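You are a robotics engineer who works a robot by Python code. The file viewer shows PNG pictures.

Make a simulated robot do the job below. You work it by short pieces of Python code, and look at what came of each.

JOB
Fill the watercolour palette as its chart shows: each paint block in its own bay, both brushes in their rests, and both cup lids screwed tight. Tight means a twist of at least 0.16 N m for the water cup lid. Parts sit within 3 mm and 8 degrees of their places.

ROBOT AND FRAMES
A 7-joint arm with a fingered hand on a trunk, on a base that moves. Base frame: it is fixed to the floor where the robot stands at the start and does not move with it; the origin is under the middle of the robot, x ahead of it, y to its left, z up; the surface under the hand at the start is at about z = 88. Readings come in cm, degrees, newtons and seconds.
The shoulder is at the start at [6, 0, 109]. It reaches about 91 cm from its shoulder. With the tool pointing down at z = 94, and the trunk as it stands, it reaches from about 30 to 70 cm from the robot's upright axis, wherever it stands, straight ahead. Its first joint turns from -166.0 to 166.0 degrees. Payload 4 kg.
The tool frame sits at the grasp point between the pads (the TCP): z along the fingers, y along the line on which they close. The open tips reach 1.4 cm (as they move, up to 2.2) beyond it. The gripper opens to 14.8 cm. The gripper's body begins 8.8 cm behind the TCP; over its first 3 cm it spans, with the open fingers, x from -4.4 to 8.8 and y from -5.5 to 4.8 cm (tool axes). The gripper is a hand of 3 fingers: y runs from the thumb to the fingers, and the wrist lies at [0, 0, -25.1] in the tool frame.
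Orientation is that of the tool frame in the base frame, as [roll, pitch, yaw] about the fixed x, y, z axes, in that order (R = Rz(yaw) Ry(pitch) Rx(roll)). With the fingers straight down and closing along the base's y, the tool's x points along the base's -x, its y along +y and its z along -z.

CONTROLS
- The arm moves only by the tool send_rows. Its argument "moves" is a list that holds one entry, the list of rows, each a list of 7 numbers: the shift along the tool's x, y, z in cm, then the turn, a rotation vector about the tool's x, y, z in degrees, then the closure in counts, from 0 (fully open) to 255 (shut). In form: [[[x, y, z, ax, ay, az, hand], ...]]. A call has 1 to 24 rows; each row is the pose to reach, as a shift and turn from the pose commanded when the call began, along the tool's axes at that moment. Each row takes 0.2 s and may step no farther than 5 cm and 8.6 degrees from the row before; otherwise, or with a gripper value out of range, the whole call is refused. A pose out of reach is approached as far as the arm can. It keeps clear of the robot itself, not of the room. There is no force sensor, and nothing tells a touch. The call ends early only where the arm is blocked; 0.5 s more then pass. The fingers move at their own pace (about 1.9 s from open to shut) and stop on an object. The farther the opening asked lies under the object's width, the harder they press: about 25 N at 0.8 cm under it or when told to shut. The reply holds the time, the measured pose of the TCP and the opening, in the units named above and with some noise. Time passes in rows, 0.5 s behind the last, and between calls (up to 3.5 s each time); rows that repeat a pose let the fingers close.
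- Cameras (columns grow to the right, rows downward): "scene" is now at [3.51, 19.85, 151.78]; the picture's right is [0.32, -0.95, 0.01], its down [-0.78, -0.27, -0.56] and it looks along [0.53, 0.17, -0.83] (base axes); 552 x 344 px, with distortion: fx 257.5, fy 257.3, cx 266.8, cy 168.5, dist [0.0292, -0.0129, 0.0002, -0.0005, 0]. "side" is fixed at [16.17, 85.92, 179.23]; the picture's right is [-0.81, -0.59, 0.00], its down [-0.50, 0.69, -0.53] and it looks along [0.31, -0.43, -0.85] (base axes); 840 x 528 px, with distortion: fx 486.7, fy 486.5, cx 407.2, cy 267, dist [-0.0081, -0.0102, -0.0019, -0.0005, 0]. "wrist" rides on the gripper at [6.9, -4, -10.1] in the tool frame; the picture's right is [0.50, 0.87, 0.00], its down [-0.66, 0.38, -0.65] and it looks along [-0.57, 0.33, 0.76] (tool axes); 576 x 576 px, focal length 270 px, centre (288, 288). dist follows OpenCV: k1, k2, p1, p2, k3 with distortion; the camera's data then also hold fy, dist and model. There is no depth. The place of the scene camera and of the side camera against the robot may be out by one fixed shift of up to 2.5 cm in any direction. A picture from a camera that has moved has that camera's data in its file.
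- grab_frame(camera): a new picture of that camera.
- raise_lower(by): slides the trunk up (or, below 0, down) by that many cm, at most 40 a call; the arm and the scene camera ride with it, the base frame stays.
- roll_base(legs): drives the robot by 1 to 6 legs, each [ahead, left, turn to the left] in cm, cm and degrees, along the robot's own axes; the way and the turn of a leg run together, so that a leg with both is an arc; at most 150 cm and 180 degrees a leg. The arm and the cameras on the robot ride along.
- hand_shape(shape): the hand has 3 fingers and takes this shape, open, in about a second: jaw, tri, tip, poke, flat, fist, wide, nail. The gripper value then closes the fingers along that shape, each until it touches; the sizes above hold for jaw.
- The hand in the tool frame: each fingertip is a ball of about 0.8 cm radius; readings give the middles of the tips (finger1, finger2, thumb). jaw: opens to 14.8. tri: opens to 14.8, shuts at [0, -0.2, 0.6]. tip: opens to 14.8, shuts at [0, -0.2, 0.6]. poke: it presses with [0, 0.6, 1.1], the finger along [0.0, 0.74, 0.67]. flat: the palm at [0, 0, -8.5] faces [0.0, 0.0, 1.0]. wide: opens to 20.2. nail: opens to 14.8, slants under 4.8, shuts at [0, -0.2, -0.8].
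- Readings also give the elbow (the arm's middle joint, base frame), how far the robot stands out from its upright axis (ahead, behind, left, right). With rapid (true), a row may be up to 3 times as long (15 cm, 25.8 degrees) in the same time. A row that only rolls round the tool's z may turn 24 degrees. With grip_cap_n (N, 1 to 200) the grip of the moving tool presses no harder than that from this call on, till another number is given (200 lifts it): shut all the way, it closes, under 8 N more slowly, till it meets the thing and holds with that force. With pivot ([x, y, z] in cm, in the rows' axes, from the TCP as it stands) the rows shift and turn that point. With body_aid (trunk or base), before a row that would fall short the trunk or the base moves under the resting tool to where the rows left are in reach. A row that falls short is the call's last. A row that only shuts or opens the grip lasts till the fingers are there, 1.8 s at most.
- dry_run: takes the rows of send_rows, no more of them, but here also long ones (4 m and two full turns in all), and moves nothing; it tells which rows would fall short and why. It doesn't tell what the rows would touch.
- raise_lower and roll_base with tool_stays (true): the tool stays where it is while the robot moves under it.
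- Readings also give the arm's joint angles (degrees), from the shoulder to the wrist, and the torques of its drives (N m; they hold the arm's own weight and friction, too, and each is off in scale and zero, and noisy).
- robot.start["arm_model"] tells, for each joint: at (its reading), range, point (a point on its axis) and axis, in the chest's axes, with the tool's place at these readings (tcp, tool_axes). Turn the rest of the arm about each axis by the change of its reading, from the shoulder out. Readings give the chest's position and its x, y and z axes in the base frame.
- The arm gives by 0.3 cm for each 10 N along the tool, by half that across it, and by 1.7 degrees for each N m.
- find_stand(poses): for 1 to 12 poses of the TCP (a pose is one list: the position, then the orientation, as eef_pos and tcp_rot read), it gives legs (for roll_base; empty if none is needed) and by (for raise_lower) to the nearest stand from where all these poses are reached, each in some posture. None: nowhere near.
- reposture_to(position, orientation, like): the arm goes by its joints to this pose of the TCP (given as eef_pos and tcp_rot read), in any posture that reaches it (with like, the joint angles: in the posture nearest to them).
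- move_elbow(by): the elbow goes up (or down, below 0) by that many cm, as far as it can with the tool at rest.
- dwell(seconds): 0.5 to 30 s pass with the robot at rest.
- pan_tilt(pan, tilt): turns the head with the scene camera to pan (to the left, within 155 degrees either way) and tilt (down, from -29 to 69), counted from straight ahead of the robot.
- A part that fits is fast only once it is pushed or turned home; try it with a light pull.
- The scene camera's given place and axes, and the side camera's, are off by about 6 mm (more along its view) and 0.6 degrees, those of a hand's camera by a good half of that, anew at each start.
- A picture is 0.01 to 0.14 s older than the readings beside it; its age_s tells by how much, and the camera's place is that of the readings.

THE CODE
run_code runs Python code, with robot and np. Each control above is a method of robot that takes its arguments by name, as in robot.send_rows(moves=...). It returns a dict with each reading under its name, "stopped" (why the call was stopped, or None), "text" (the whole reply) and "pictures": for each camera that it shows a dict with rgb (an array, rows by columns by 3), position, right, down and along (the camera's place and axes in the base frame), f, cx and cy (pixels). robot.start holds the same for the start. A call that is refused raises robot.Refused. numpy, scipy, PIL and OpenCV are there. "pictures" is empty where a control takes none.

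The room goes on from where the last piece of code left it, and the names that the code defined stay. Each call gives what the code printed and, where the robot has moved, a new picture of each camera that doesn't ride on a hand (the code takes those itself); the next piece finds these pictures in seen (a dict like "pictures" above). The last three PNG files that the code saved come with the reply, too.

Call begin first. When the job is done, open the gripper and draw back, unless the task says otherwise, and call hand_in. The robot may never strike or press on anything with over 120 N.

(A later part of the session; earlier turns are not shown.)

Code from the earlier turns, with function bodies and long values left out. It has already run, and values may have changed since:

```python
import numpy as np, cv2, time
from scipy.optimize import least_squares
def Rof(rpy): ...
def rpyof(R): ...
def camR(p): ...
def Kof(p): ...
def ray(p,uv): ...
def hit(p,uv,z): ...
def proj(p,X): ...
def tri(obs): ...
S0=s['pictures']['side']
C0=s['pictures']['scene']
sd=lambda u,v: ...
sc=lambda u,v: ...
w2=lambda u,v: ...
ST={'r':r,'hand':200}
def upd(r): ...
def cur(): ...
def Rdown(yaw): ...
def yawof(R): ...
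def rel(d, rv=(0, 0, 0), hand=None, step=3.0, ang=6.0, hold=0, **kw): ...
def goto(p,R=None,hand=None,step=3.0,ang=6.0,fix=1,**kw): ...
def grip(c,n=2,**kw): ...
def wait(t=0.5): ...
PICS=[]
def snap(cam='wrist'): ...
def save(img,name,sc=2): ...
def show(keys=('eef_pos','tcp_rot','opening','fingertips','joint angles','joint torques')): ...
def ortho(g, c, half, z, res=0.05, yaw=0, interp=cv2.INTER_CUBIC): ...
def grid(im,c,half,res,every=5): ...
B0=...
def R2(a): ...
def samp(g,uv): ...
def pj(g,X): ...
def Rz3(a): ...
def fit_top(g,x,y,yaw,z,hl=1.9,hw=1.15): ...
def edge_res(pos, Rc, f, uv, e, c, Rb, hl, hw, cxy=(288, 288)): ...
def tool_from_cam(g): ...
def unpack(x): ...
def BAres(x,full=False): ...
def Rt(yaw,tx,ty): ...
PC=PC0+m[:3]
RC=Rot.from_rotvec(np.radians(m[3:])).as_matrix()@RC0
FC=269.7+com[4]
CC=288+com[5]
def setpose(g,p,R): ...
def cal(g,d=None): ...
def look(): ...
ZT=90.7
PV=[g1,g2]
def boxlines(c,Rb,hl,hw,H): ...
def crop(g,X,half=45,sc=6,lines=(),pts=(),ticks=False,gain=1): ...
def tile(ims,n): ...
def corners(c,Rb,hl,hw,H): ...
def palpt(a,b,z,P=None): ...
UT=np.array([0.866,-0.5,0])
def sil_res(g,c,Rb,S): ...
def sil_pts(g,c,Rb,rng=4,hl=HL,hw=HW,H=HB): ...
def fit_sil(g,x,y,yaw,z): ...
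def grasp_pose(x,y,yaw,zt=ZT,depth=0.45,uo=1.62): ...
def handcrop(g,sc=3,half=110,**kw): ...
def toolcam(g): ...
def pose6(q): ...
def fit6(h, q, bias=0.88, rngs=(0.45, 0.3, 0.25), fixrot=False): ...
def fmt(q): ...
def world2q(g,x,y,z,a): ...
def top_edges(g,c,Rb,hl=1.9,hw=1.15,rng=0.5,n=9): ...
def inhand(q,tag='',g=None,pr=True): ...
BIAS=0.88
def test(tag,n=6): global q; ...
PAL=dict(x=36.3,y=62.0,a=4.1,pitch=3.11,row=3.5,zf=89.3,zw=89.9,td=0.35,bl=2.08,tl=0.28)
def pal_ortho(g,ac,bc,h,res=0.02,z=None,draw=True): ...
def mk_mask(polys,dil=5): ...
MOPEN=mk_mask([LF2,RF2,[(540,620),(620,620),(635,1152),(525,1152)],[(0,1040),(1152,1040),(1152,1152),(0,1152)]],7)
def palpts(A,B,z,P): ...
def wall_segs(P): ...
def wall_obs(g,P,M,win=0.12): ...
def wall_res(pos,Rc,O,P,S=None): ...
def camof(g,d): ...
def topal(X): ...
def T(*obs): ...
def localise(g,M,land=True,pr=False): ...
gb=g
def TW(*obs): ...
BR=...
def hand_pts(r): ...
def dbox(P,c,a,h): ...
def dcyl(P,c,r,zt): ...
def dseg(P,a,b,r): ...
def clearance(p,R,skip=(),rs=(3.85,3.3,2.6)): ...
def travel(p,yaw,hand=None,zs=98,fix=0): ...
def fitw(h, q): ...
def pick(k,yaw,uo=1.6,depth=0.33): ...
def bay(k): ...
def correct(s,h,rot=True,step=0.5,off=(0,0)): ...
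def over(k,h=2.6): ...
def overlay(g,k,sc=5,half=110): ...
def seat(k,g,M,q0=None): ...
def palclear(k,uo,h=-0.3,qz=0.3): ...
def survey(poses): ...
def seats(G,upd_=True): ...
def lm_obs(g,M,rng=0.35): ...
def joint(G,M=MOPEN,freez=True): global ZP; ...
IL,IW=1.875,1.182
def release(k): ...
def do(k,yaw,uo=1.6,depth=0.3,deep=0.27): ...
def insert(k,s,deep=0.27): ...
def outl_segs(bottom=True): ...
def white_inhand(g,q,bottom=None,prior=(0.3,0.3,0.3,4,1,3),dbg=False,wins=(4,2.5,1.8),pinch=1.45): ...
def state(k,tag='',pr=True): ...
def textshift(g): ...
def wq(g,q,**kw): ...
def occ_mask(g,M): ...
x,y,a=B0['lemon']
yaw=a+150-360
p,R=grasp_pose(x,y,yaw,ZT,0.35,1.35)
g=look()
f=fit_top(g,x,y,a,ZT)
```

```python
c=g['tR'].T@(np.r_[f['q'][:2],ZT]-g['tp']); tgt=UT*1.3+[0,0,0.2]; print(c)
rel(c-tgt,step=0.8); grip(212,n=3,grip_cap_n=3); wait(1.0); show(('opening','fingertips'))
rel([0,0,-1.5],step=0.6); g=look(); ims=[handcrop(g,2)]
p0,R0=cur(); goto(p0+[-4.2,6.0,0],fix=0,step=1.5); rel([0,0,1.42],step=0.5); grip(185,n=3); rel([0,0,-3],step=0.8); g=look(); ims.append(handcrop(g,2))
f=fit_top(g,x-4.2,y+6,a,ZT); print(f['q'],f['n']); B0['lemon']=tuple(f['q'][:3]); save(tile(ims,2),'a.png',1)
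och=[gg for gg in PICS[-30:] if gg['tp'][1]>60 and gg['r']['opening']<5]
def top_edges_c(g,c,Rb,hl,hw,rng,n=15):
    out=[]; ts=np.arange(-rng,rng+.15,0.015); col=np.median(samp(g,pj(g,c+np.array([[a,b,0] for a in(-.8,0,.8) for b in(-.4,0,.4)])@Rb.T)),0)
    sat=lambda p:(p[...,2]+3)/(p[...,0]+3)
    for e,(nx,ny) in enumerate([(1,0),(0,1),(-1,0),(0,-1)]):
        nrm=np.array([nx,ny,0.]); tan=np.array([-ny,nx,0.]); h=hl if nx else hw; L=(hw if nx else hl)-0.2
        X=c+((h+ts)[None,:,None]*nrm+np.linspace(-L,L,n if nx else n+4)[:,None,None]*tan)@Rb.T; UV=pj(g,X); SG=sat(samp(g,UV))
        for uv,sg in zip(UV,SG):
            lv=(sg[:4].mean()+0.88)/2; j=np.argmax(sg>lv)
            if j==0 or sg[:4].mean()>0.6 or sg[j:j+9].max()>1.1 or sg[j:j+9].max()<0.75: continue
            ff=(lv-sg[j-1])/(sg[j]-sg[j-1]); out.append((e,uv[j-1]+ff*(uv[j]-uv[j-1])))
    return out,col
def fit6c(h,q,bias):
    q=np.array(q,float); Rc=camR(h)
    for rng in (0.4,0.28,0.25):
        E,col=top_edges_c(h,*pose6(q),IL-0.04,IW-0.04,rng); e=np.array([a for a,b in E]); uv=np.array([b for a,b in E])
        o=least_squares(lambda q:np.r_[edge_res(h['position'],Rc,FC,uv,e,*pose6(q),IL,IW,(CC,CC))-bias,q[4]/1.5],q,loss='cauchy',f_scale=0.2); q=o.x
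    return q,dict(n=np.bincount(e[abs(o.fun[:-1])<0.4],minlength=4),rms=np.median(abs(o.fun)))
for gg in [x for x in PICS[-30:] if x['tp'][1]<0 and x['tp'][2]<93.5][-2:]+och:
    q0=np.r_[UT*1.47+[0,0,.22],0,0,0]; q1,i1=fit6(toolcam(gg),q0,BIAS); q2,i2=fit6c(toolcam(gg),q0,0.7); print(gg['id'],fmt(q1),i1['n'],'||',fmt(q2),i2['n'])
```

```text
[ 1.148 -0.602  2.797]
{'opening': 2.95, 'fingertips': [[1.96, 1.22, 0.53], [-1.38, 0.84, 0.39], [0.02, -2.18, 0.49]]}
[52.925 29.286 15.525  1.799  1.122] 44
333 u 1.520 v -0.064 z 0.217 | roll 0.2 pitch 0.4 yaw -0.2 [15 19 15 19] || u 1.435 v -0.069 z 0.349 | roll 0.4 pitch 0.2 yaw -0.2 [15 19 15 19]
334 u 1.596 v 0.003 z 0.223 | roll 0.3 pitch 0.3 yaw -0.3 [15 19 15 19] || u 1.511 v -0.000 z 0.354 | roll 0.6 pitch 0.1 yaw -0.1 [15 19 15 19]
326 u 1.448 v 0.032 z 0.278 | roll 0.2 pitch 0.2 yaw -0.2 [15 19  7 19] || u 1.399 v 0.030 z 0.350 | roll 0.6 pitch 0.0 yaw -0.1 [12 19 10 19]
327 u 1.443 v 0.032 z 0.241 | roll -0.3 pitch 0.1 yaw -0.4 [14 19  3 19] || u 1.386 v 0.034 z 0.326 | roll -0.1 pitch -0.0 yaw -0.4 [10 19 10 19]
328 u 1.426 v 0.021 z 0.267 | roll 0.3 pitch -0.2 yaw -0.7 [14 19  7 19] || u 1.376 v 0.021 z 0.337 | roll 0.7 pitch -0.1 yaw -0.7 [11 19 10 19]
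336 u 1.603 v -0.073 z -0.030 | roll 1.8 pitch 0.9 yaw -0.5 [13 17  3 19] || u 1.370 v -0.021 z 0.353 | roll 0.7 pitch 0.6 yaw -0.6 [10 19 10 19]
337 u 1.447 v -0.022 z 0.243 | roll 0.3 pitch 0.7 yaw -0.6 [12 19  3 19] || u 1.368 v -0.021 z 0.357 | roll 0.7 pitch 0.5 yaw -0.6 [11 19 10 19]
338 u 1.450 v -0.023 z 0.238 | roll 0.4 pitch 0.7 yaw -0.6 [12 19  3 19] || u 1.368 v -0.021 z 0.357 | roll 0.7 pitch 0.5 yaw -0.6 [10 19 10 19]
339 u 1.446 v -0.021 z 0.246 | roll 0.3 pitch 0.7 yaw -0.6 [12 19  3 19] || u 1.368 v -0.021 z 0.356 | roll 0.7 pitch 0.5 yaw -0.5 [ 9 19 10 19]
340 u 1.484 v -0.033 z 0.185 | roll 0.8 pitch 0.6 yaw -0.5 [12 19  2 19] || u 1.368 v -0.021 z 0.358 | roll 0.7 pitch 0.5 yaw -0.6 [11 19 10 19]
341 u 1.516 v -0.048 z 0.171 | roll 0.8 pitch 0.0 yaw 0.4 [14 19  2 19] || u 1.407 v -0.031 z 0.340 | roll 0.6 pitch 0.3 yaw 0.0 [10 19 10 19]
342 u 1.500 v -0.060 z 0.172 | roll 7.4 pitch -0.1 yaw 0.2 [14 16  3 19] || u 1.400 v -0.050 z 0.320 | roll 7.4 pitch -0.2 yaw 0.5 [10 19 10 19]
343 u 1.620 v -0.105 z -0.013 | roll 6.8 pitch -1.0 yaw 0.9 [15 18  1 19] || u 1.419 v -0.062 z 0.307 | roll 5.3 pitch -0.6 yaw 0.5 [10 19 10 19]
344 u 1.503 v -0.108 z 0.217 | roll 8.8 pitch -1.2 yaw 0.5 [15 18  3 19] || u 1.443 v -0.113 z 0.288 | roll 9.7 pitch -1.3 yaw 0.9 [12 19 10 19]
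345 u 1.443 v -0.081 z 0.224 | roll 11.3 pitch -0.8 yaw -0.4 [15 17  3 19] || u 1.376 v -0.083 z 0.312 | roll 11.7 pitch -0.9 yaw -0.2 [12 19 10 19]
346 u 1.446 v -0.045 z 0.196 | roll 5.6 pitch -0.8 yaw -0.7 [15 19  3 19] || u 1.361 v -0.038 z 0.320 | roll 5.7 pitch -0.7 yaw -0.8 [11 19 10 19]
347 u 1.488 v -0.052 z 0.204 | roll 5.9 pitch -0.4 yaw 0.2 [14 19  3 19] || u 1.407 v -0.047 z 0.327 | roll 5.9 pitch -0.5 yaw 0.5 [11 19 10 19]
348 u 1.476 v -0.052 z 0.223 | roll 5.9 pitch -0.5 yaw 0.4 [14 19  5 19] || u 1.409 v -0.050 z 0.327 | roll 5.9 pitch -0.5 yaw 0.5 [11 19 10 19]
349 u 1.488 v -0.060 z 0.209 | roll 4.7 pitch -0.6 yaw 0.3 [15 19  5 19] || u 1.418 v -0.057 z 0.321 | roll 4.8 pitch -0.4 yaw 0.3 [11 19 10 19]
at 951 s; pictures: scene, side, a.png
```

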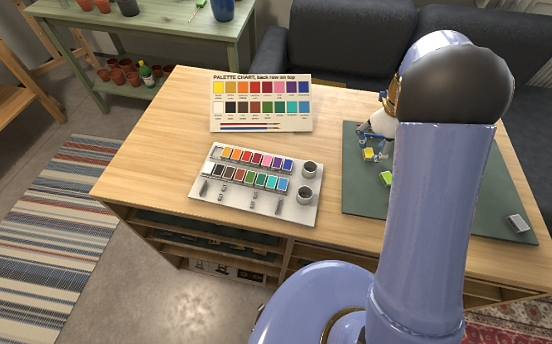

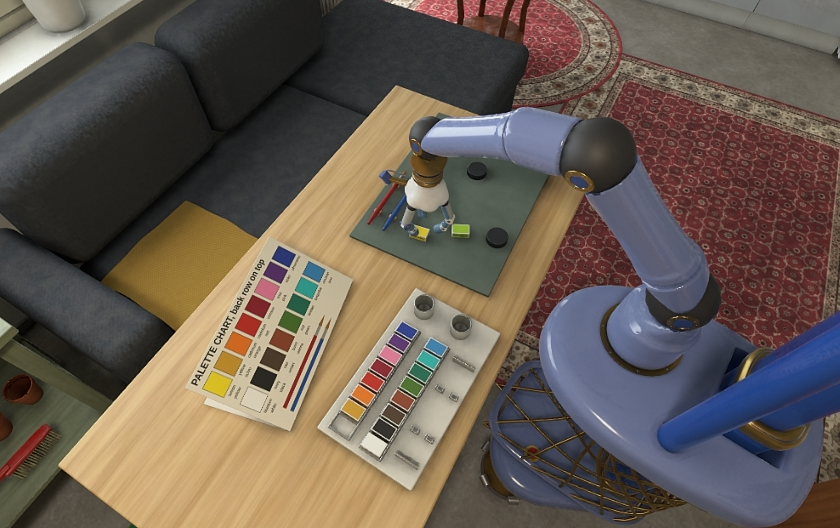

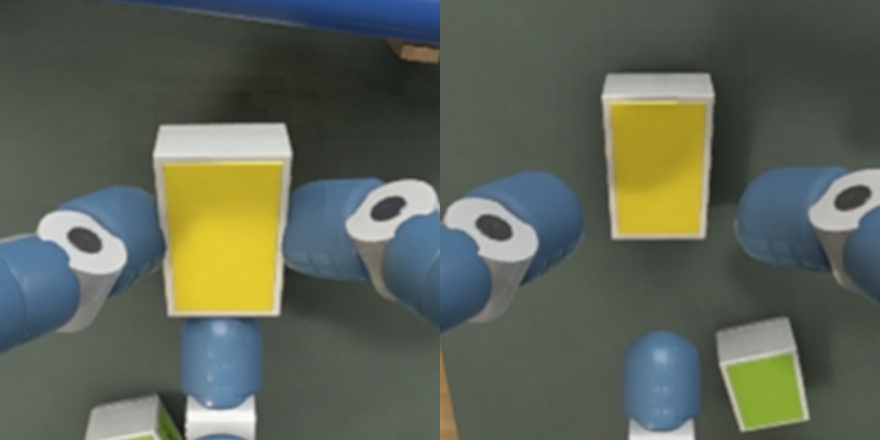

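```python
k='lemon'; ims=pick(k,B0[k][2]+60,1.6,0.3)
gd=PICS[-2]; q1,_=fit6(toolcam(gd),np.r_[UT*1.6+[0,0,.3],0,0,0],BIAS)
bs=np.arange(0.7,1.8,0.1); zs_=[fit6c(toolcam(gd),q1,b)[0][2] for b in bs]; BC=float(np.interp(-q1[2],-np.array(zs_),bs)); print(BC,fmt(q1),'|',fmt(fit6c(toolcam(gd),q1,BC)[0]))
inhand_b=inhand
def inhand(q,tag='',g=None,pr=True):
    g=g or look(); q,i=fit6c(toolcam(g),q,BC)
    if pr: print(tag,fmt(q),i['n'])
    return q,g
s=over(k); s,ok=insert(k,s,0.27); inhand=inhand_b; ims=ims[1:]+[overlay(s['g'],k,2)]
if ok:
    C,i2=release(k); ims+=i2[1:]
save(tile(ims,3),'lemon.png',1); show()
```

```text
over u 1.677 v 0.146 z 2.708 | roll 0.8 pitch 0.1 yaw 0.1 [15 19 15 19] 0.044 6.04 [3.79 3.81 3.81]
down u 1.528 v 0.070 z 0.292 | roll 0.4 pitch 0.2 yaw 0.0 [15 19 15 19] 0.038 6.04 [3.79 3.81 3.81]
held u 1.416 v 0.060 z 0.330 | roll 0.8 pitch 0.5 yaw 0.0 [12 19  9 19] 0.06 4.34 [3.16 2.65 2.93]
1.0066797112474746 u 1.528 v 0.070 z 0.292 | roll 0.4 pitch 0.2 yaw 0.0 | u 1.519 v 0.068 z 0.292 | roll 0.1 pitch 0.2 yaw 0.0
over   ea 0.095 eb -0.210 h 2.696 rot [-0.3 -0.2 -1.7] | u 1.426 v -0.046 z 0.250 | roll -0.1 pitch -0.1 yaw -1.6 | n 4 lm 4
0.1    ea 0.027 eb 0.022 h 0.090 rot [-0.1 -0.3  0. ] | u 1.435 v -0.017 z 0.253 | roll -0.1 pitch 0.0 yaw -0.8 | n 2 lm 4
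-0.10  ea 0.023 eb 0.016 h -0.116 rot [-0.2 -0.3  0. ] | u 1.436 v -0.017 z 0.251 | roll -0.1 pitch 0.0 yaw -0.9 | n 2 lm 4
-0.27  ea 0.026 eb 0.011 h -0.310 rot [-0.3 -0.3  0.1] | u 1.437 v -0.018 z 0.249 | roll -0.1 pitch -0.0 yaw -0.8 | n 2 lm 4
seat lemon [ 0.008  0.014 91.088] [ 0.1 -0.4  0. ]
seat lemon [-0.007 -0.019 91.167] [-1.3 -0.6 -0.3]
z 91.128 {'ultra': ([0.04, -0.04, -0.51], 7), 'cerulean': ([0.03, -0.04, 0.03], 9), 'turq': ([-0.04, -0.04, -0.05], 11), 'viridian': ([-0.02, -0.05, 0.03], 12), 'sap': ([-0.05, -0.03, -0.16], 15), 'sienna': ([-0.01, -0.04, 0.02], 18), 'umber': ([-0.04, 0.02, -0.3], 22), 'black': ([-0.02, -0.02, 0.06], 11), 'violet': ([-0.03, -0.05, 0.09], 6), 'pink': ([-0.03, -0.05, -0.04], 6), 'crimson': ([-0.02, -0.03, 0.13], 5), 'red': ([-0.02, -0.03, 0.04], 5), 'orange': ([-0.03, -0.02, 0.02], 5), 'ochre': ([-0.03, 0.03, 0.22], 4), 'lemon': ([0.01, -0.0, 0.05], 2)}
{'eef_pos': [38.55, 75.97, 95.81], 'tcp_rot': [-179.5, -0.1, -115.1], 'opening': 5.94, 'fingertips': [[3.31, 1.86, 0.6], [-3.32, 1.93, 0.57], [0.03, -3.83, 0.58]], 'joint angles': [-42.4, 57.4, 28.9, 49.1, -24.3, 77.9, -91.1], 'joint torques': [-0.12, -20.85, 1.45, -6.36, -0.04, -0.05, 0.02]}
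at 988 s; pictures: scene, side, lemon.png
```

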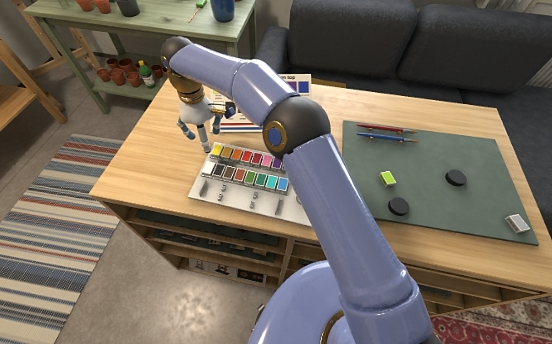

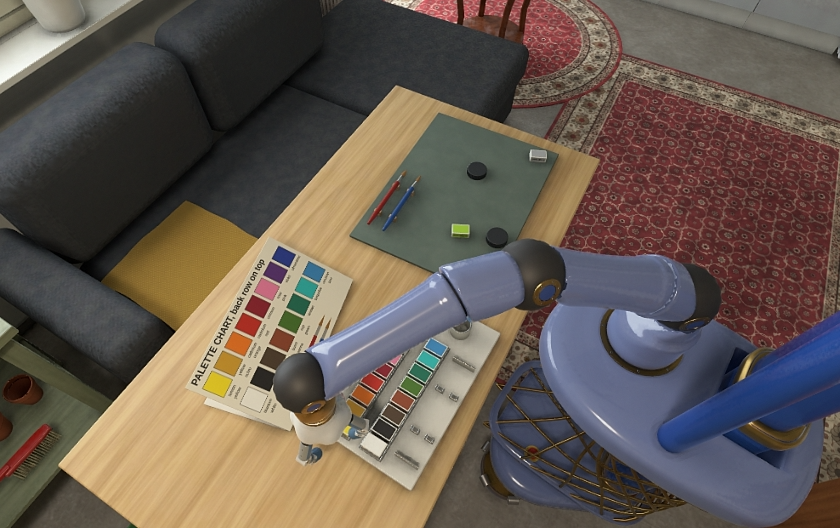

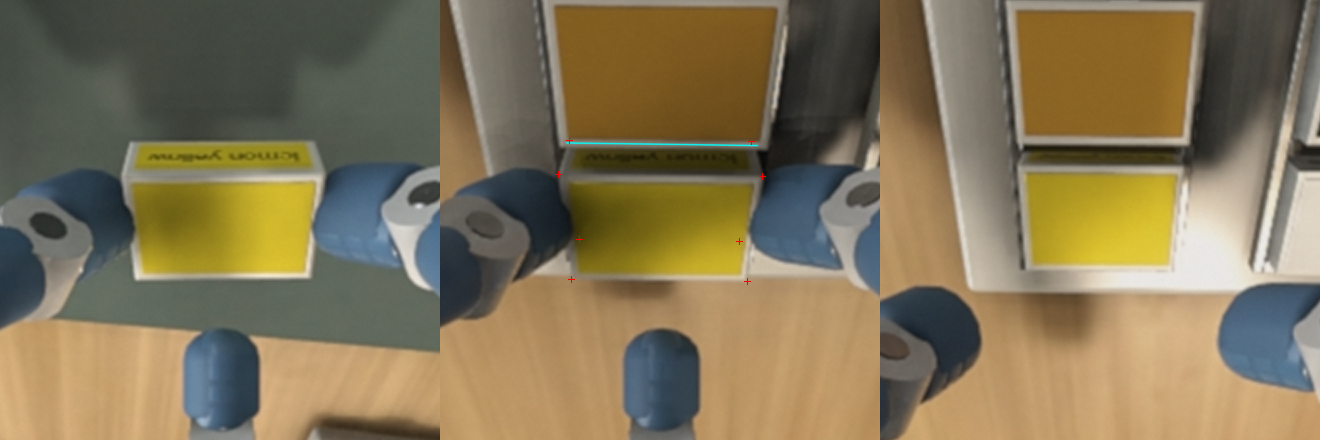

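```python
BV=[]
for pos,yaw in (((33,62,98),-26),((37.5,61.5,99),-26)):
    travel(pos,yaw); g=localise(look(),MOPEN,pr=True); BV.append(g)
for pos,yaw in (((52,24,98),-201),((55,19,98),-201),((53,30,98),-201)):
    travel(pos,yaw); g=look(); BV.append(g)
def orth_ticks(g,c,h,z,yaw,res=0.02):
    im=ortho(g,c,h,z,res,yaw).copy()
    for b in np.arange(-int(h[1]),int(h[1])+1):
        u=int(round((h[1]-b)/res-.5)); cv2.line(im,(u,0),(u,10),(255,255,0),1); cv2.putText(im,'%d'%b,(u-8,22),0,0.4,(255,255,0),1)
    for a in np.arange(-int(h[0]),int(h[0])+1):
        v=int(round((h[0]-a)/res-.5)); cv2.line(im,(0,v),(10,v),(255,255,0),1); cv2.putText(im,'%d'%a,(12,v+4),0,0.4,(255,255,0),1)
    return im
cB=np.array([63.15,24.66])
save(np.vstack([orth_ticks(g,cB,(3.6,11.5),90.4,8.7) for g in BV[2:]]),'a.png',1)
save(np.vstack([orth_ticks(g,palpt(-9.6,0,0)[:2],(3.0,12),z,PAL['a']) for g,z in ((BV[0],90.63),(BV[1],90.63),(BV[0],91.28))]),'b.png',1)
```

```text
loc [ 0.059 -0.039  0.065 -0.014  0.175  0.02 ] 9 14 [0.015 0.011 0.014]
  loc [-0.002 -0.081  0.002 -0.004  0.015 -0.006] 14 11 [0.011 0.011 0.011]
at 1005 s; pictures: scene, side, a.png, b.png
```

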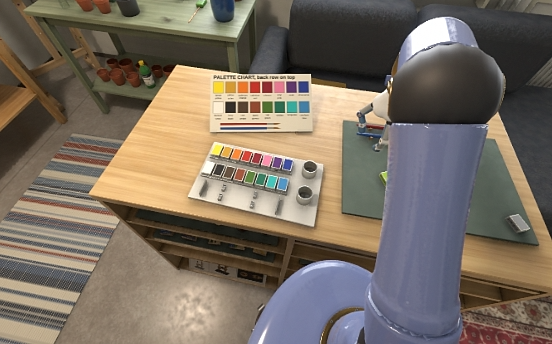

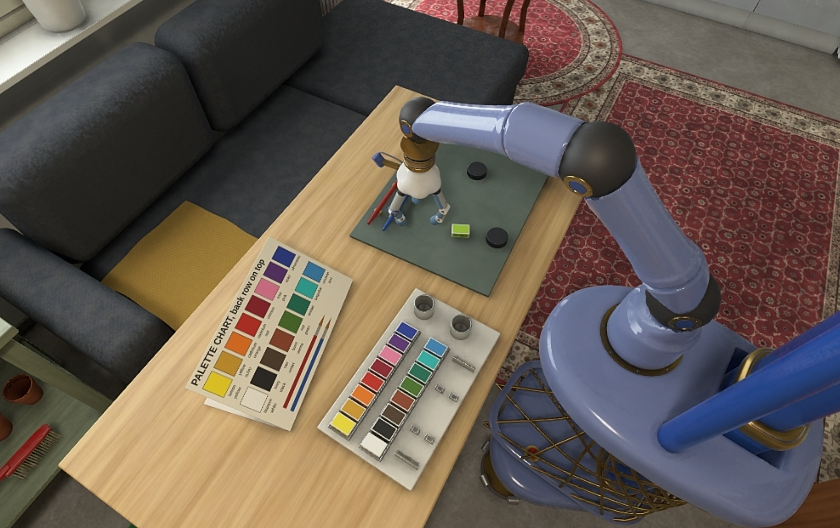

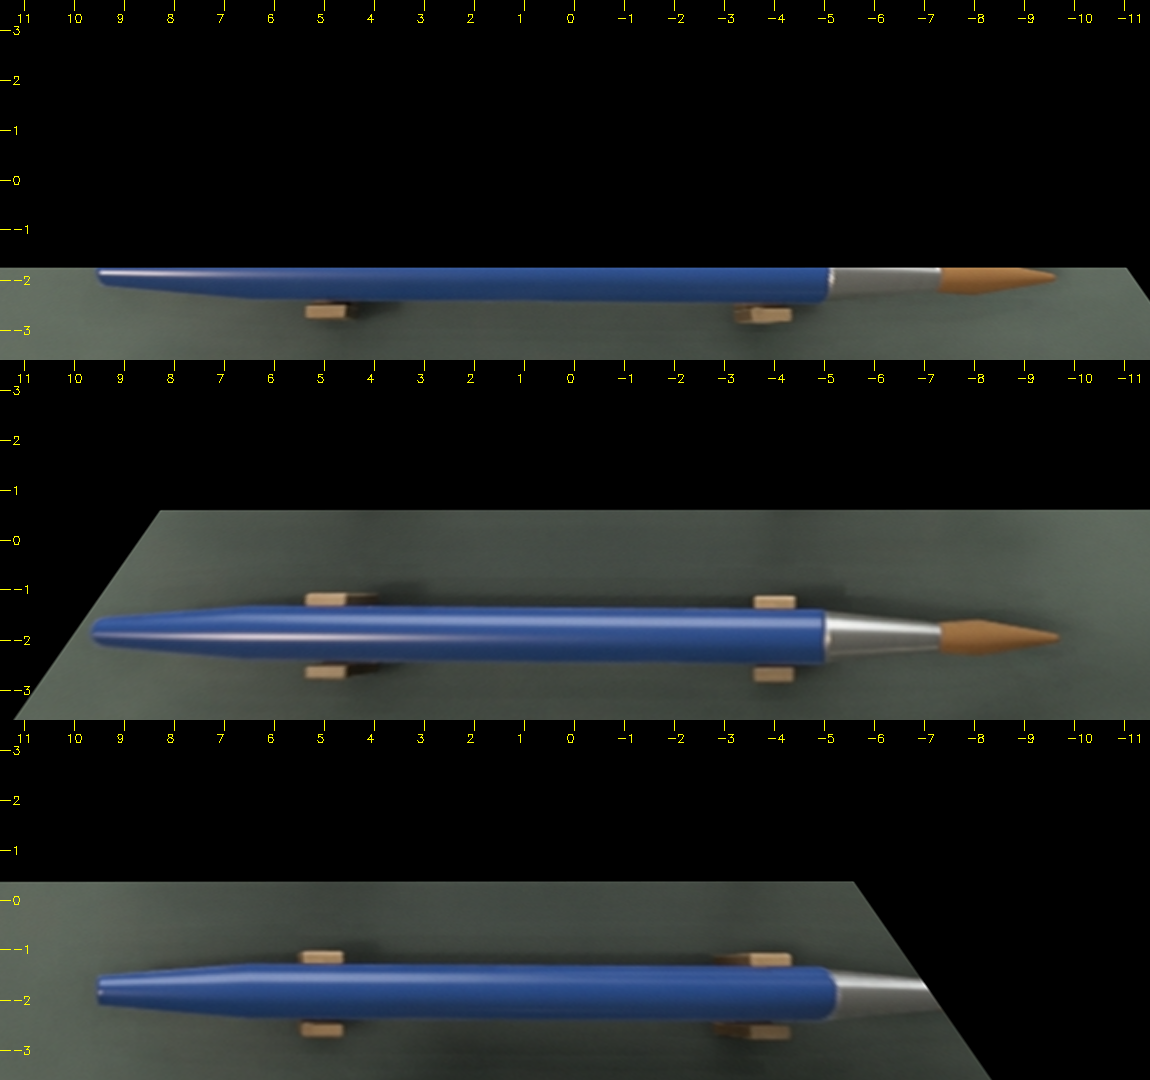

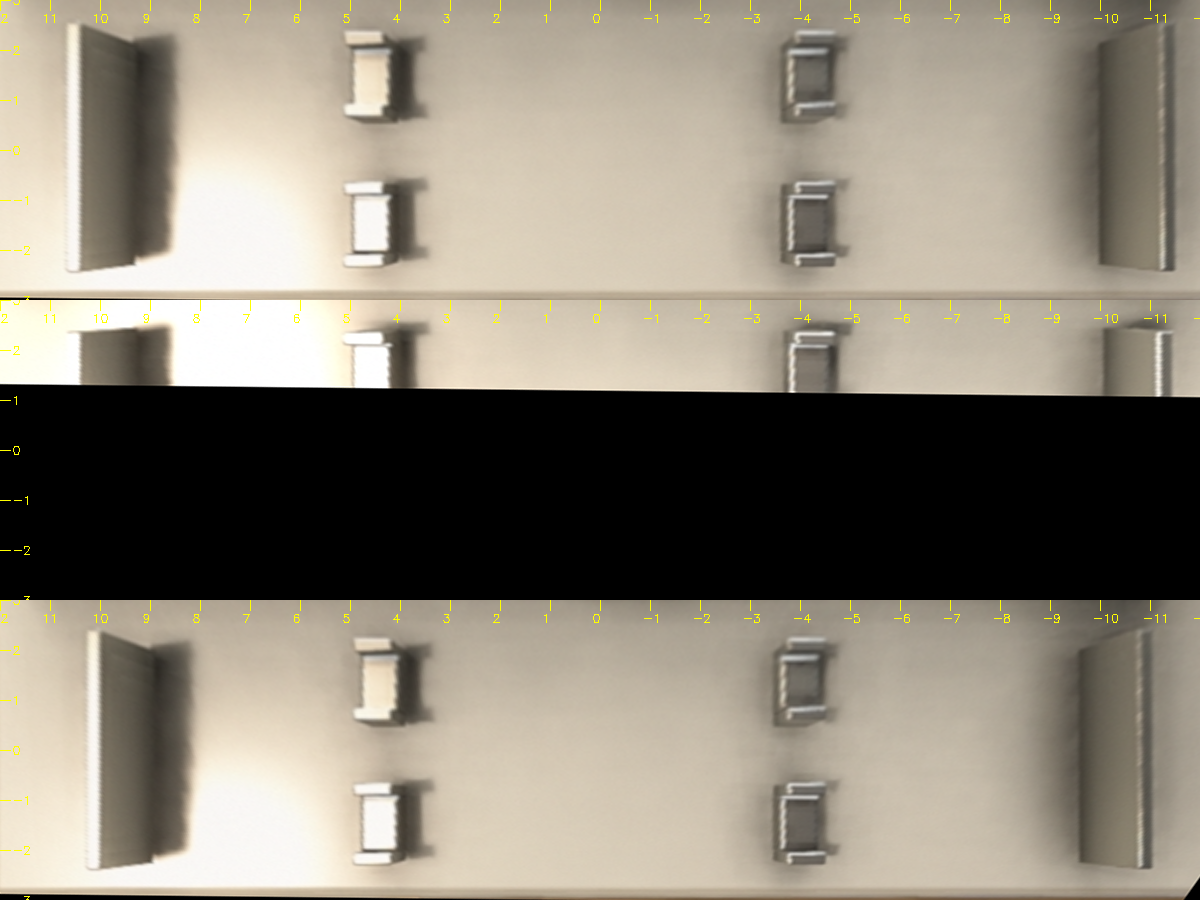

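```python
RB=0.55
def bsig(p,col):
    p=p+6.0
    return (p[...,0]-p[...,1])/(p[...,0]+p[...,1]) if col=='red' else (p[...,2]-p[...,0])/(p[...,2]+p[...,0])
def baxis(b):
    # b: junction x,y,z, yaw and pitch (deg) of the direction from the ferrule towards the handle's end
    y,p=np.radians(b[3:5]); return np.array(b[:3]),np.array([np.cos(y)*np.cos(p),np.sin(y)*np.cos(p),np.sin(p)])
def brush_obs(g,b,col,M,win=0.35):
    J,D=baxis(b); out=[]; ts=np.arange(0.15,RB+win,0.01); thr=0.27 if col=='red' else 0.3
    for s_ in np.arange(0.4,11.3,0.3):
        C=J+s_*D
        if (C-g['position'])@g['along']<3: continue
        n=np.cross(D,C-g['position']); n/=np.linalg.norm(n)
        for sg in(-1,1):
            uv=pj(g,C+sg*ts[:,None]*n); ui=np.round(uv).astype(int)
            if ui.min()<2 or ui.max()>573 or M[ui[:,1],ui[:,0]].any(): continue
            y=bsig(samp(g,uv),col); hi=y.max(); lo=y[-6:].mean()
            if hi<thr or hi-lo<0.2 or np.ptp(y[-8:])>0.06: continue
            lv=(hi+lo)/2; j=np.nonzero(y>lv)[0][-1]; ff=(y[j]-lv)/(y[j]-y[j+1]); out.append((sg,*(uv[j]+ff*(uv[j+1]-uv[j]))))
    JO=None; C=J
    if (C-g['position'])@g['along']>3:
        v=g['position']-C; v-=D*(v@D); v/=np.linalg.norm(v); tt=np.arange(-0.6,0.6,0.01); n=np.cross(D,v)
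        X=C+tt[None,:,None]*D+(v*0.5+np.linspace(-.12,.12,5)[:,None,None]*n); uv=pj(g,X); ui=np.round(uv).astype(int)
        if ui.min()>2 and ui.max()<573 and not M[ui[...,1],ui[...,0]].any():
            y=bsig(samp(g,uv).mean(0),col); lo=y[:10].mean(); hi=y[-20:].mean()
            if hi-lo>0.12: JO=pj(g,C+tt[np.argmax(y>(hi+lo)/2)]*D+v*0.5)
    return np.array(out).reshape(-1,3),JO
def brush_fit(G,b,col,M,prior=(1,1,1,5,5),b0=None,pr=True):
    b=np.array(b,float); b0=b.copy() if b0 is None else b0
    for win in (0.6,0.35,0.3):
        OB=[brush_obs(g,b,col,M,win) for g in G]
        def res(b):
            J,D=baxis(b); r=[]
            for g,(O,JO) in zip(G,OB):
                if len(O):
                    d=ray(g,O[:,1:]); n=np.cross(D,d); n/=np.linalg.norm(n,axis=1,keepdims=True); r.append((O[:,0]*(n@(g['position']-J))-RB)/0.04)
                if JO is not None:
                    v=g['position']-J; v-=D*(v@D); v/=np.linalg.norm(v); u0=pj(g,J+v*.5); t=pj(g,J+v*.5+0.1*D)-u0; r.append([((JO-u0)@t)/(t@t)*0.1/0.015])
            return np.concatenate(r+[(b-b0)/prior])
        o=least_squares(res,b,loss='soft_l1'); b=o.x
    if pr: print('brush',b,[(len(O),JO is not None) for O,JO in OB],round(np.median(abs(o.fun))*.04,3))
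    return b
MZ=np.zeros((576,576),np.uint8)
def b_init(k):
    t,e=BR[k]; D=(e-t)/np.linalg.norm(e-t); return np.r_[t+4.58*D,98.6,0]
travel((58.5,24,98),-201); BV.append(look()); travel((58,20,98),-100); BV.append(look())
bb=brush_fit(BV[2:]+[gb],b_init('blue'),'blue',MOPEN); br=brush_fit(BV[5:]+[gb],b_init('red'),'red',MOPEN)
def bgrasp(b,s_=5.6,yo=-0.5,dz=0.05):
    J,D=baxis(b); yaw=b[3]-180; R=Rdown(yaw); return J+s_*D-R@np.array([0,yo,0.6-dz]),yaw
p,yaw=bgrasp(br); print(p,yaw); travel(p+[0,0,2.5],yaw,hand=206); g=look(); show()
J,D=baxis(br); save(crop(g,(288,230),200,3,pts=[J,J+5.6*D,J+14.65*D,J-4.6*D]),'a.png',1)
```

```text
brush [62.016 19.487 90.237 98.346  0.08 ] [(37, False), (65, True), (70, True), (74, True), (60, False), (12, False)] 0.017
brush [65.961 20.098 90.226 98.356  0.489] [(74, True), (31, False), (20, True)] 0.008
[65.642 25.711 90.823] -81.64393815268014
{'eef_pos': [65.45, 25.62, 93.41], 'tcp_rot': [179.8, 0.2, 98.2], 'opening': 2.69, 'fingertips': [[1.94, 1.08, 0.55], [-1.92, 1.14, 0.62], [0.0, -2.16, 0.59]], 'joint angles': [-0.8, 61.8, -2.3, 41.3, 2.6, 77.1, -9.7], 'joint torques': [-0.21, -21.44, -1.1, -7.05, 0.02, -0.01, 0.02]}
at 1014 s; pictures: scene, side, a.png
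```

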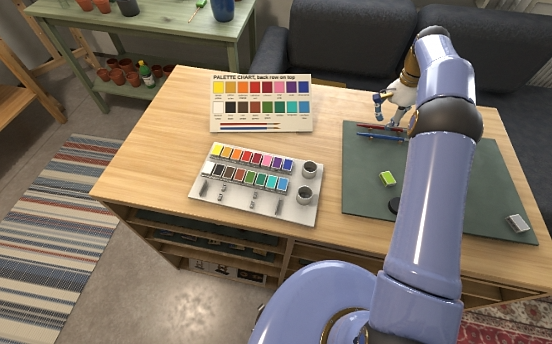

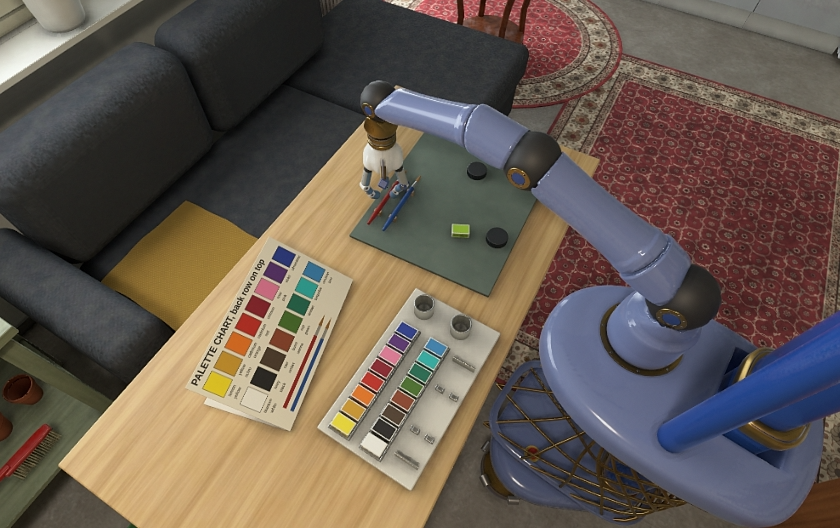

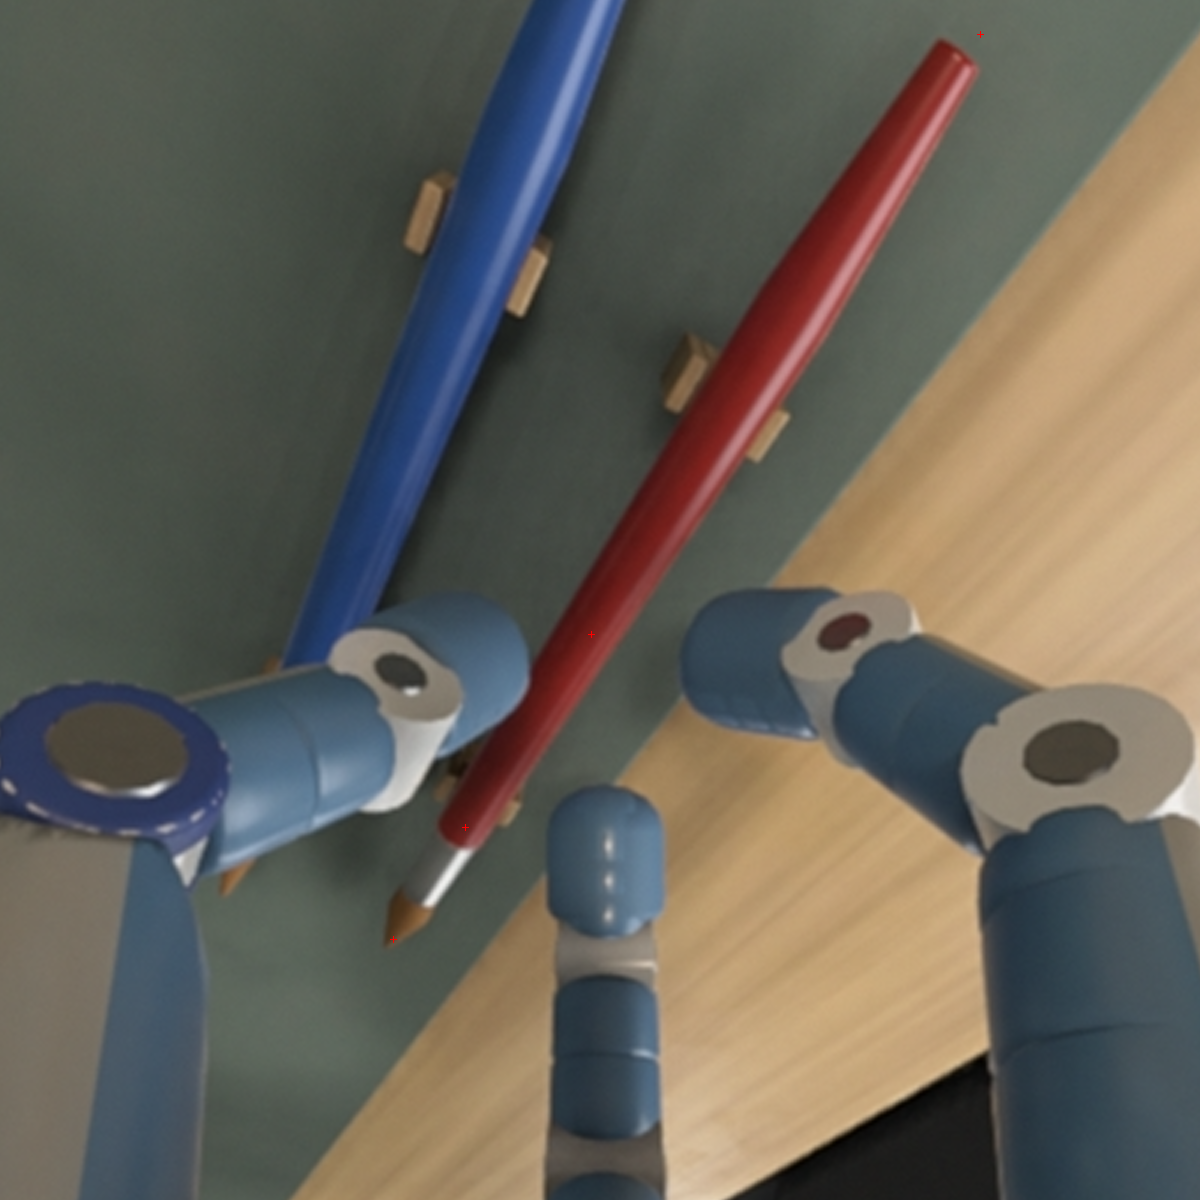

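```python
def handmask(g,extra=0.12):
    M=np.zeros((576,576),np.uint8); h=toolcam(g)
    for t in g['r']['fingertips']:
        r_=np.hypot(t[0],t[1]); ang=np.round((np.degrees(np.arctan2(t[1],t[0]))-30)/120)*120+30; e=np.array([np.cos(np.radians(ang)),np.sin(np.radians(ang)),0])
        K=[e*r_+[0,0,.6],e*(r_+1.6)+[0,0,-1.0],e*(5.7+0.6*(r_-3))+[0,0,-4.2],e*4+[0,0,-8.5]]
        for a,b in zip(K,K[1:]):
            for u_ in np.linspace(0,1,8):
                X=a+(b-a)*u_; dep=(X-PC)@RC[:,2]; uv=pj(h,X); cv2.circle(M,tuple(np.round(uv).astype(int)),int((0.92+extra)*FC/dep*np.linalg.norm(X-PC)/dep),1,-1)
    return M
for RB in (0.54,0.55,0.56,0.57,0.58):
    print(RB,end=' '); bb=brush_fit(BV[2:]+[gb,g],bb,'blue',MOPEN|handmask(g),prior=(1,1,1,5,.1),b0=b_init('blue')); br=brush_fit(BV[5:]+[gb,g],br,'red',MOPEN|handmask(g),prior=(1,1,1,5,.1),b0=b_init('red'))
```

```text
0.54 brush [62.017 19.486 90.252 98.427  0.029] [(37, False), (70, True), (70, True), (74, True), (60, False), (12, False), (33, False)] 0.021
brush [65.952 20.031 90.068 98.307 -0.024] [(74, True), (54, False), (4, True), (63, True)] 0.016
0.55 brush [62.019 19.483 90.247 98.423  0.037] [(37, False), (66, True), (70, True), (74, True), (60, False), (13, False), (33, False)] 0.018
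brush [65.95  20.023 90.043 98.277 -0.013] [(74, True), (54, False), (4, True), (63, True)] 0.019
0.56 brush [62.021 19.487 90.245 98.42   0.021] [(37, False), (64, True), (70, True), (74, True), (59, False), (12, False), (33, False)] 0.017
brush [65.948 20.015 90.019 98.25  -0.007] [(74, True), (54, False), (4, True), (63, True)] 0.024
0.57 brush [62.023 19.485 90.245 98.422  0.024] [(37, False), (64, True), (70, True), (74, True), (59, False), (12, False), (33, False)] 0.023
brush [65.945 20.005 89.989 98.202 -0.005] [(73, True), (54, False), (4, True), (62, True)] 0.029
0.58 brush [62.027 19.483 90.245 98.432  0.028] [(37, False), (65, True), (70, True), (74, True), (59, False), (12, False), (33, False)] 0.03
brush [65.942 20.002 89.982 98.167 -0.018] [(72, True), (50, False), (4, True), (62, True)] 0.037
at 1014 s; pictures: none, as the robot has not moved
```

```python
RB=0.555
def brush_tool(g,b):
    J,D=baxis(b); return g['tR'].T@(J-g['tp']),g['tR'].T@D
def brush_pick(col,b):
    g=look(); b0=b.copy(); b0[2]=90.27; b0[4]=0
    b=brush_fit([g],b0,col,handmask(g),prior=(1,1,.01,5,.05)); J,D=brush_tool(g,b); c=J+5.6*D; print('mid in tool',c,D)
    tgt=np.array([0,-0.5,0.55]); assert np.linalg.norm((c-tgt)[:2])<0.6
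    rel((c-tgt)*[1,1,0.5],[0,0,np.degrees(np.arctan2(D[1],D[0]))],step=0.7)
    g=look(); b=brush_fit([g],b0,col,handmask(g),prior=(1,1,.01,5,.05)); J,D=brush_tool(g,b); c=J+5.6*D; print('mid in tool',c,D)
    rel(c-tgt,step=0.6); g=look(); b=brush_fit([g],b0,col,handmask(g),prior=(1,1,.01,5,.05)); J,D=brush_tool(g,b); print('mid in tool',J+5.6*D,D)
    ims=[crop(g,(288,230),160,2)]
    grip(234,n=3,grip_cap_n=3); wait(1); g=look(); show(('opening','fingertips')); ims.append(crop(g,(288,230),160,2))
    b=brush_fit([g],b0,col,handmask(g),prior=(1,1,.01,5,.05)); J,D=brush_tool(g,b); print('gripped',J+5.6*D,D)
    return ims,J,D
ims,J,D=brush_pick('red',br); save(tile(ims,2),'a.png',1)
```

```text
brush [65.861 20.019 90.266 98.096 -0.01 ] [(62, True)] 0.032
mid in tool [ 0.005 -0.388  3.089] [ 1.     0.002 -0.003]
brush [65.884 20.017 90.265 98.001 -0.012] [(64, True)] 0.039
mid in tool [ 0.09  -0.512  1.845] [ 1.     0.005 -0.003]
brush [65.963 19.983 90.265 98.425 -0.01 ] [(55, True)] 0.034
mid in tool [-0.088 -0.509  0.634] [ 1.    -0.003 -0.004]
{'opening': 1.48, 'fingertips': [[1.19, 0.74, 0.42], [-1.04, 0.77, 0.55], [-0.04, -1.71, 0.6]]}
brush [65.984 19.969 90.266 98.455 -0.009] [(47, True)] 0.038
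gripped [-0.109 -0.462  0.643] [ 1.    -0.003 -0.004]
at 1020 s; pictures: scene, side, a.png
```

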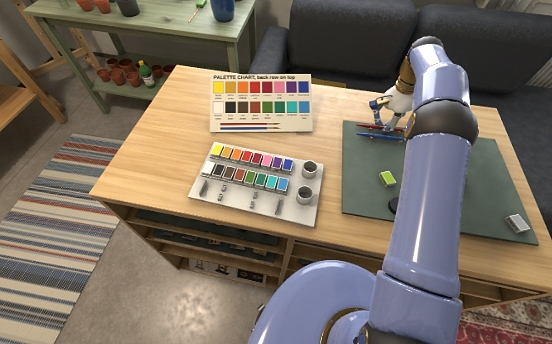

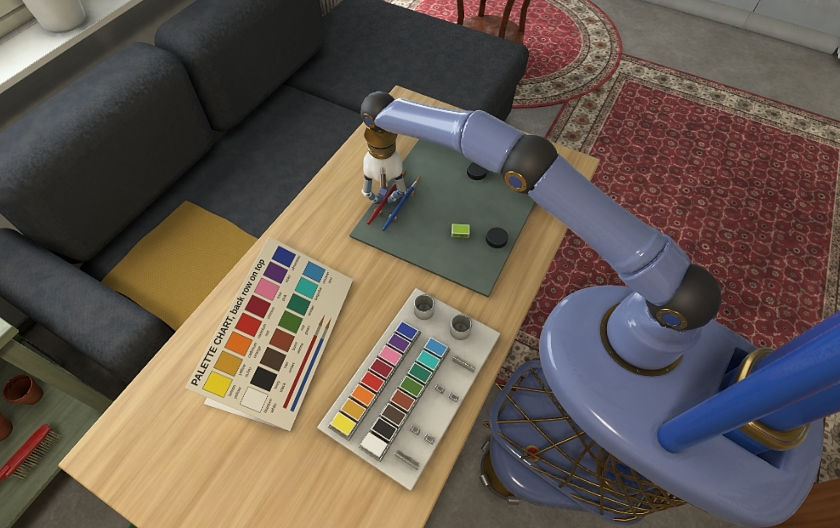

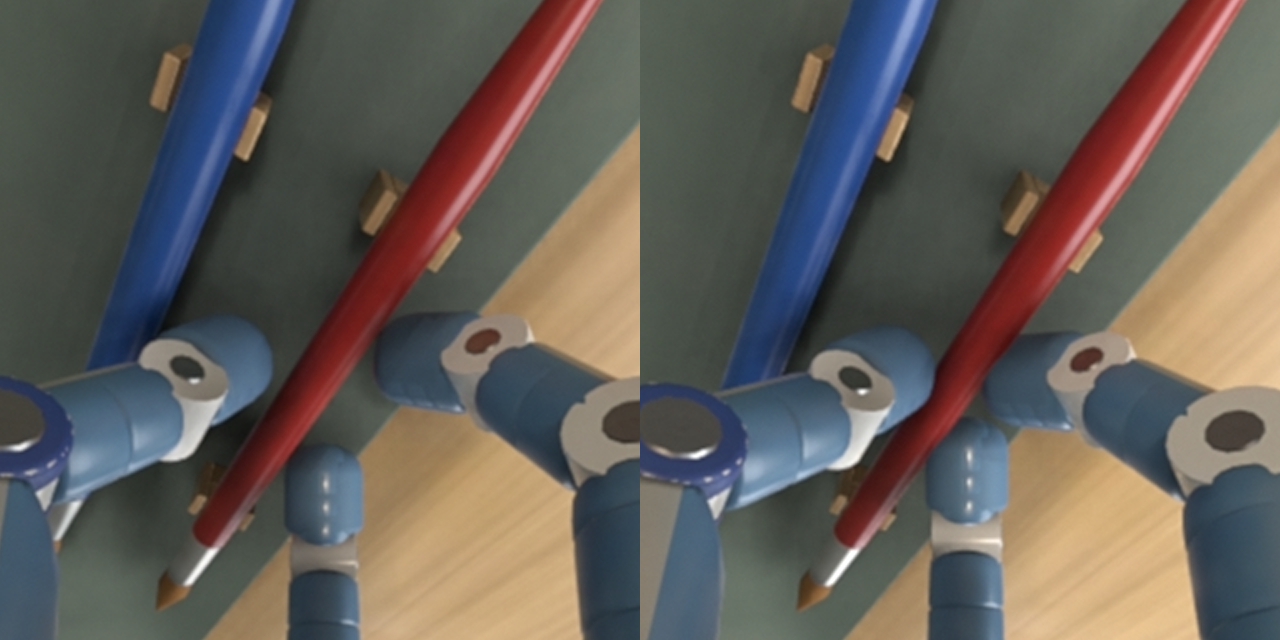

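```python
def tb(J,D): return np.r_[J,np.degrees(np.arctan2(D[1],D[0])),np.degrees(np.arcsin(D[2]))]
gg0=PICS[-1]
def brush_inhand(g,col,bt,prior=(1,1,.03,5,.5)):
    h=toolcam(g); b=brush_fit([h],bt,col,handmask(g),prior=prior,b0=ST['bt0'],pr=False); J,D=baxis(b); print('   in hand: mid',(J+5.6*D).round(3),'yaw %.2f pitch %.2f'%(b[3],b[4])); return b
ST['bt0']=tb(J,D); bt_=brush_inhand(gg0,'red',ST['bt0'],(1,1,1,5,5))
rel([0,0,-1.2],step=0.4); g=look(); bt_=brush_inhand(g,'red',bt_,(1,1,1,5,5)); ims=[crop(g,(288,230),160,2)]
rel([0,0,-3],step=1); g=look(); bt_=brush_inhand(g,'red',bt_,(1,1,1,5,5)); ims.append(crop(g,(288,230),160,2)); show(('opening','fingertips'))
save(tile(ims,2),'a.png',1)
```

```text
in hand: mid [-6.774  1.013  5.721] yaw -0.61 pitch -1.99
   in hand: mid [-6.275  0.992  5.16 ] yaw -1.13 pitch 1.13
   in hand: mid [-6.019  0.979  5.156] yaw -0.47 pitch 3.36
{'opening': 1.45, 'fingertips': [[1.12, 0.71, 0.41], [-1.02, 0.8, 0.5], [-0.04, -1.71, 0.6]]}
at 1023 s; pictures: scene, side, a.png
```

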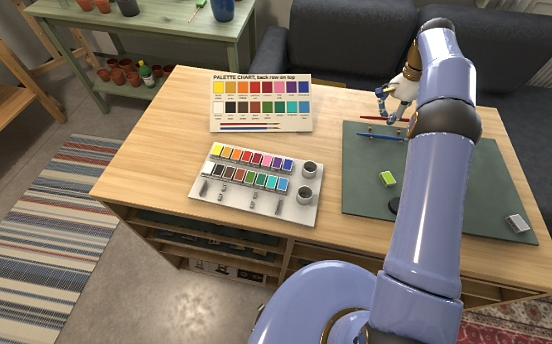

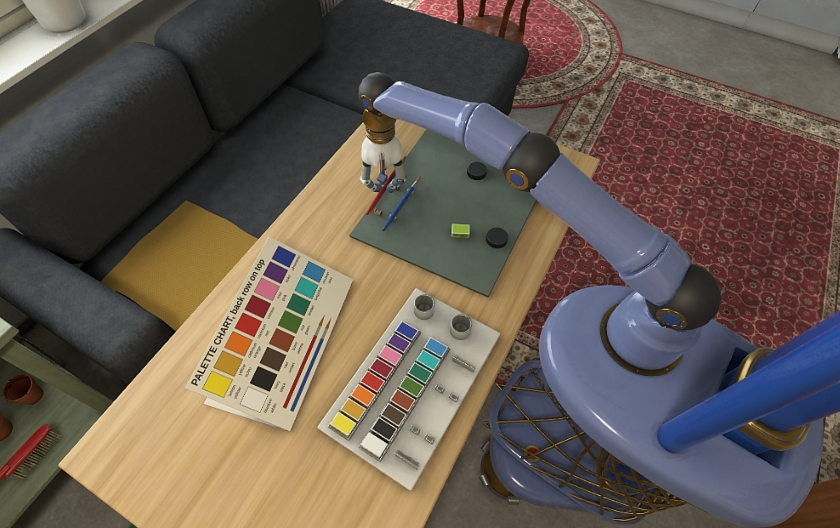

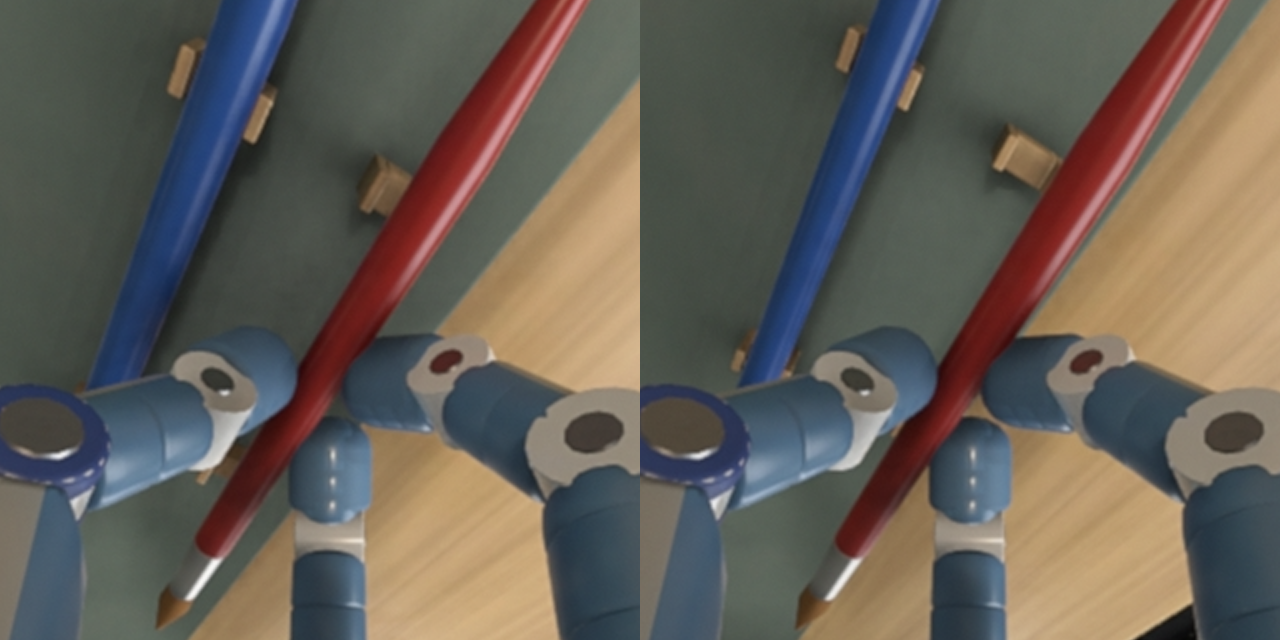

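```python
ims=[]
for gg in (gg0,g):
    h=toolcam(gg); O,JO=brush_obs(h,ST['bt0'],'red',handmask(gg),0.6); J,D=baxis(ST['bt0'])
    d=ray(h,O[:,1:]); n=np.cross(D,d); n/=np.linalg.norm(n,axis=1,keepdims=True); rr=O[:,0]*(n@(h['position']-J))
    print(rr[O[:,0]>0].round(2),rr[O[:,0]<0].round(2))
    im=crop(gg,(288,230),165,4)
    for uv in list(O[:,1:])+[JO]: cv2.circle(im,(int(round((uv[0]-123)*4+1.5)),int(round((uv[1]-65)*4+1.5))),2,(255,255,0),-1)
    ims.append(im[:,300:])
save(tile(ims,2),'a.png',0.75)
```

```text
[0.55 0.54 0.54 0.54 0.54 0.54 0.55 0.51 0.51 0.52 0.51 0.53 0.54 0.54 0.54 0.54 0.54 0.54 0.54 0.55 0.55 0.55 0.52 0.53 0.53 0.53 0.53] [0.3  0.31 0.31 0.31 0.3  0.31 0.29 0.51 0.51 0.52 0.52 0.51 0.52 0.51 0.53 0.53 0.52]
[0.37 0.38 0.38 0.39 0.39 0.39 0.39 0.4  0.4  0.41 0.41 0.5  0.51 0.52 0.53 0.53 0.54 0.55 0.55 0.56 0.56 0.57 0.58 0.59 0.58 0.59 0.6 ] [0.44 0.44 0.43 0.43 0.42 0.41 0.4  0.45 0.44 0.43 0.23 0.42 0.42 0.42 0.42 0.41 0.41]
at 1023 s; pictures: a.png
```

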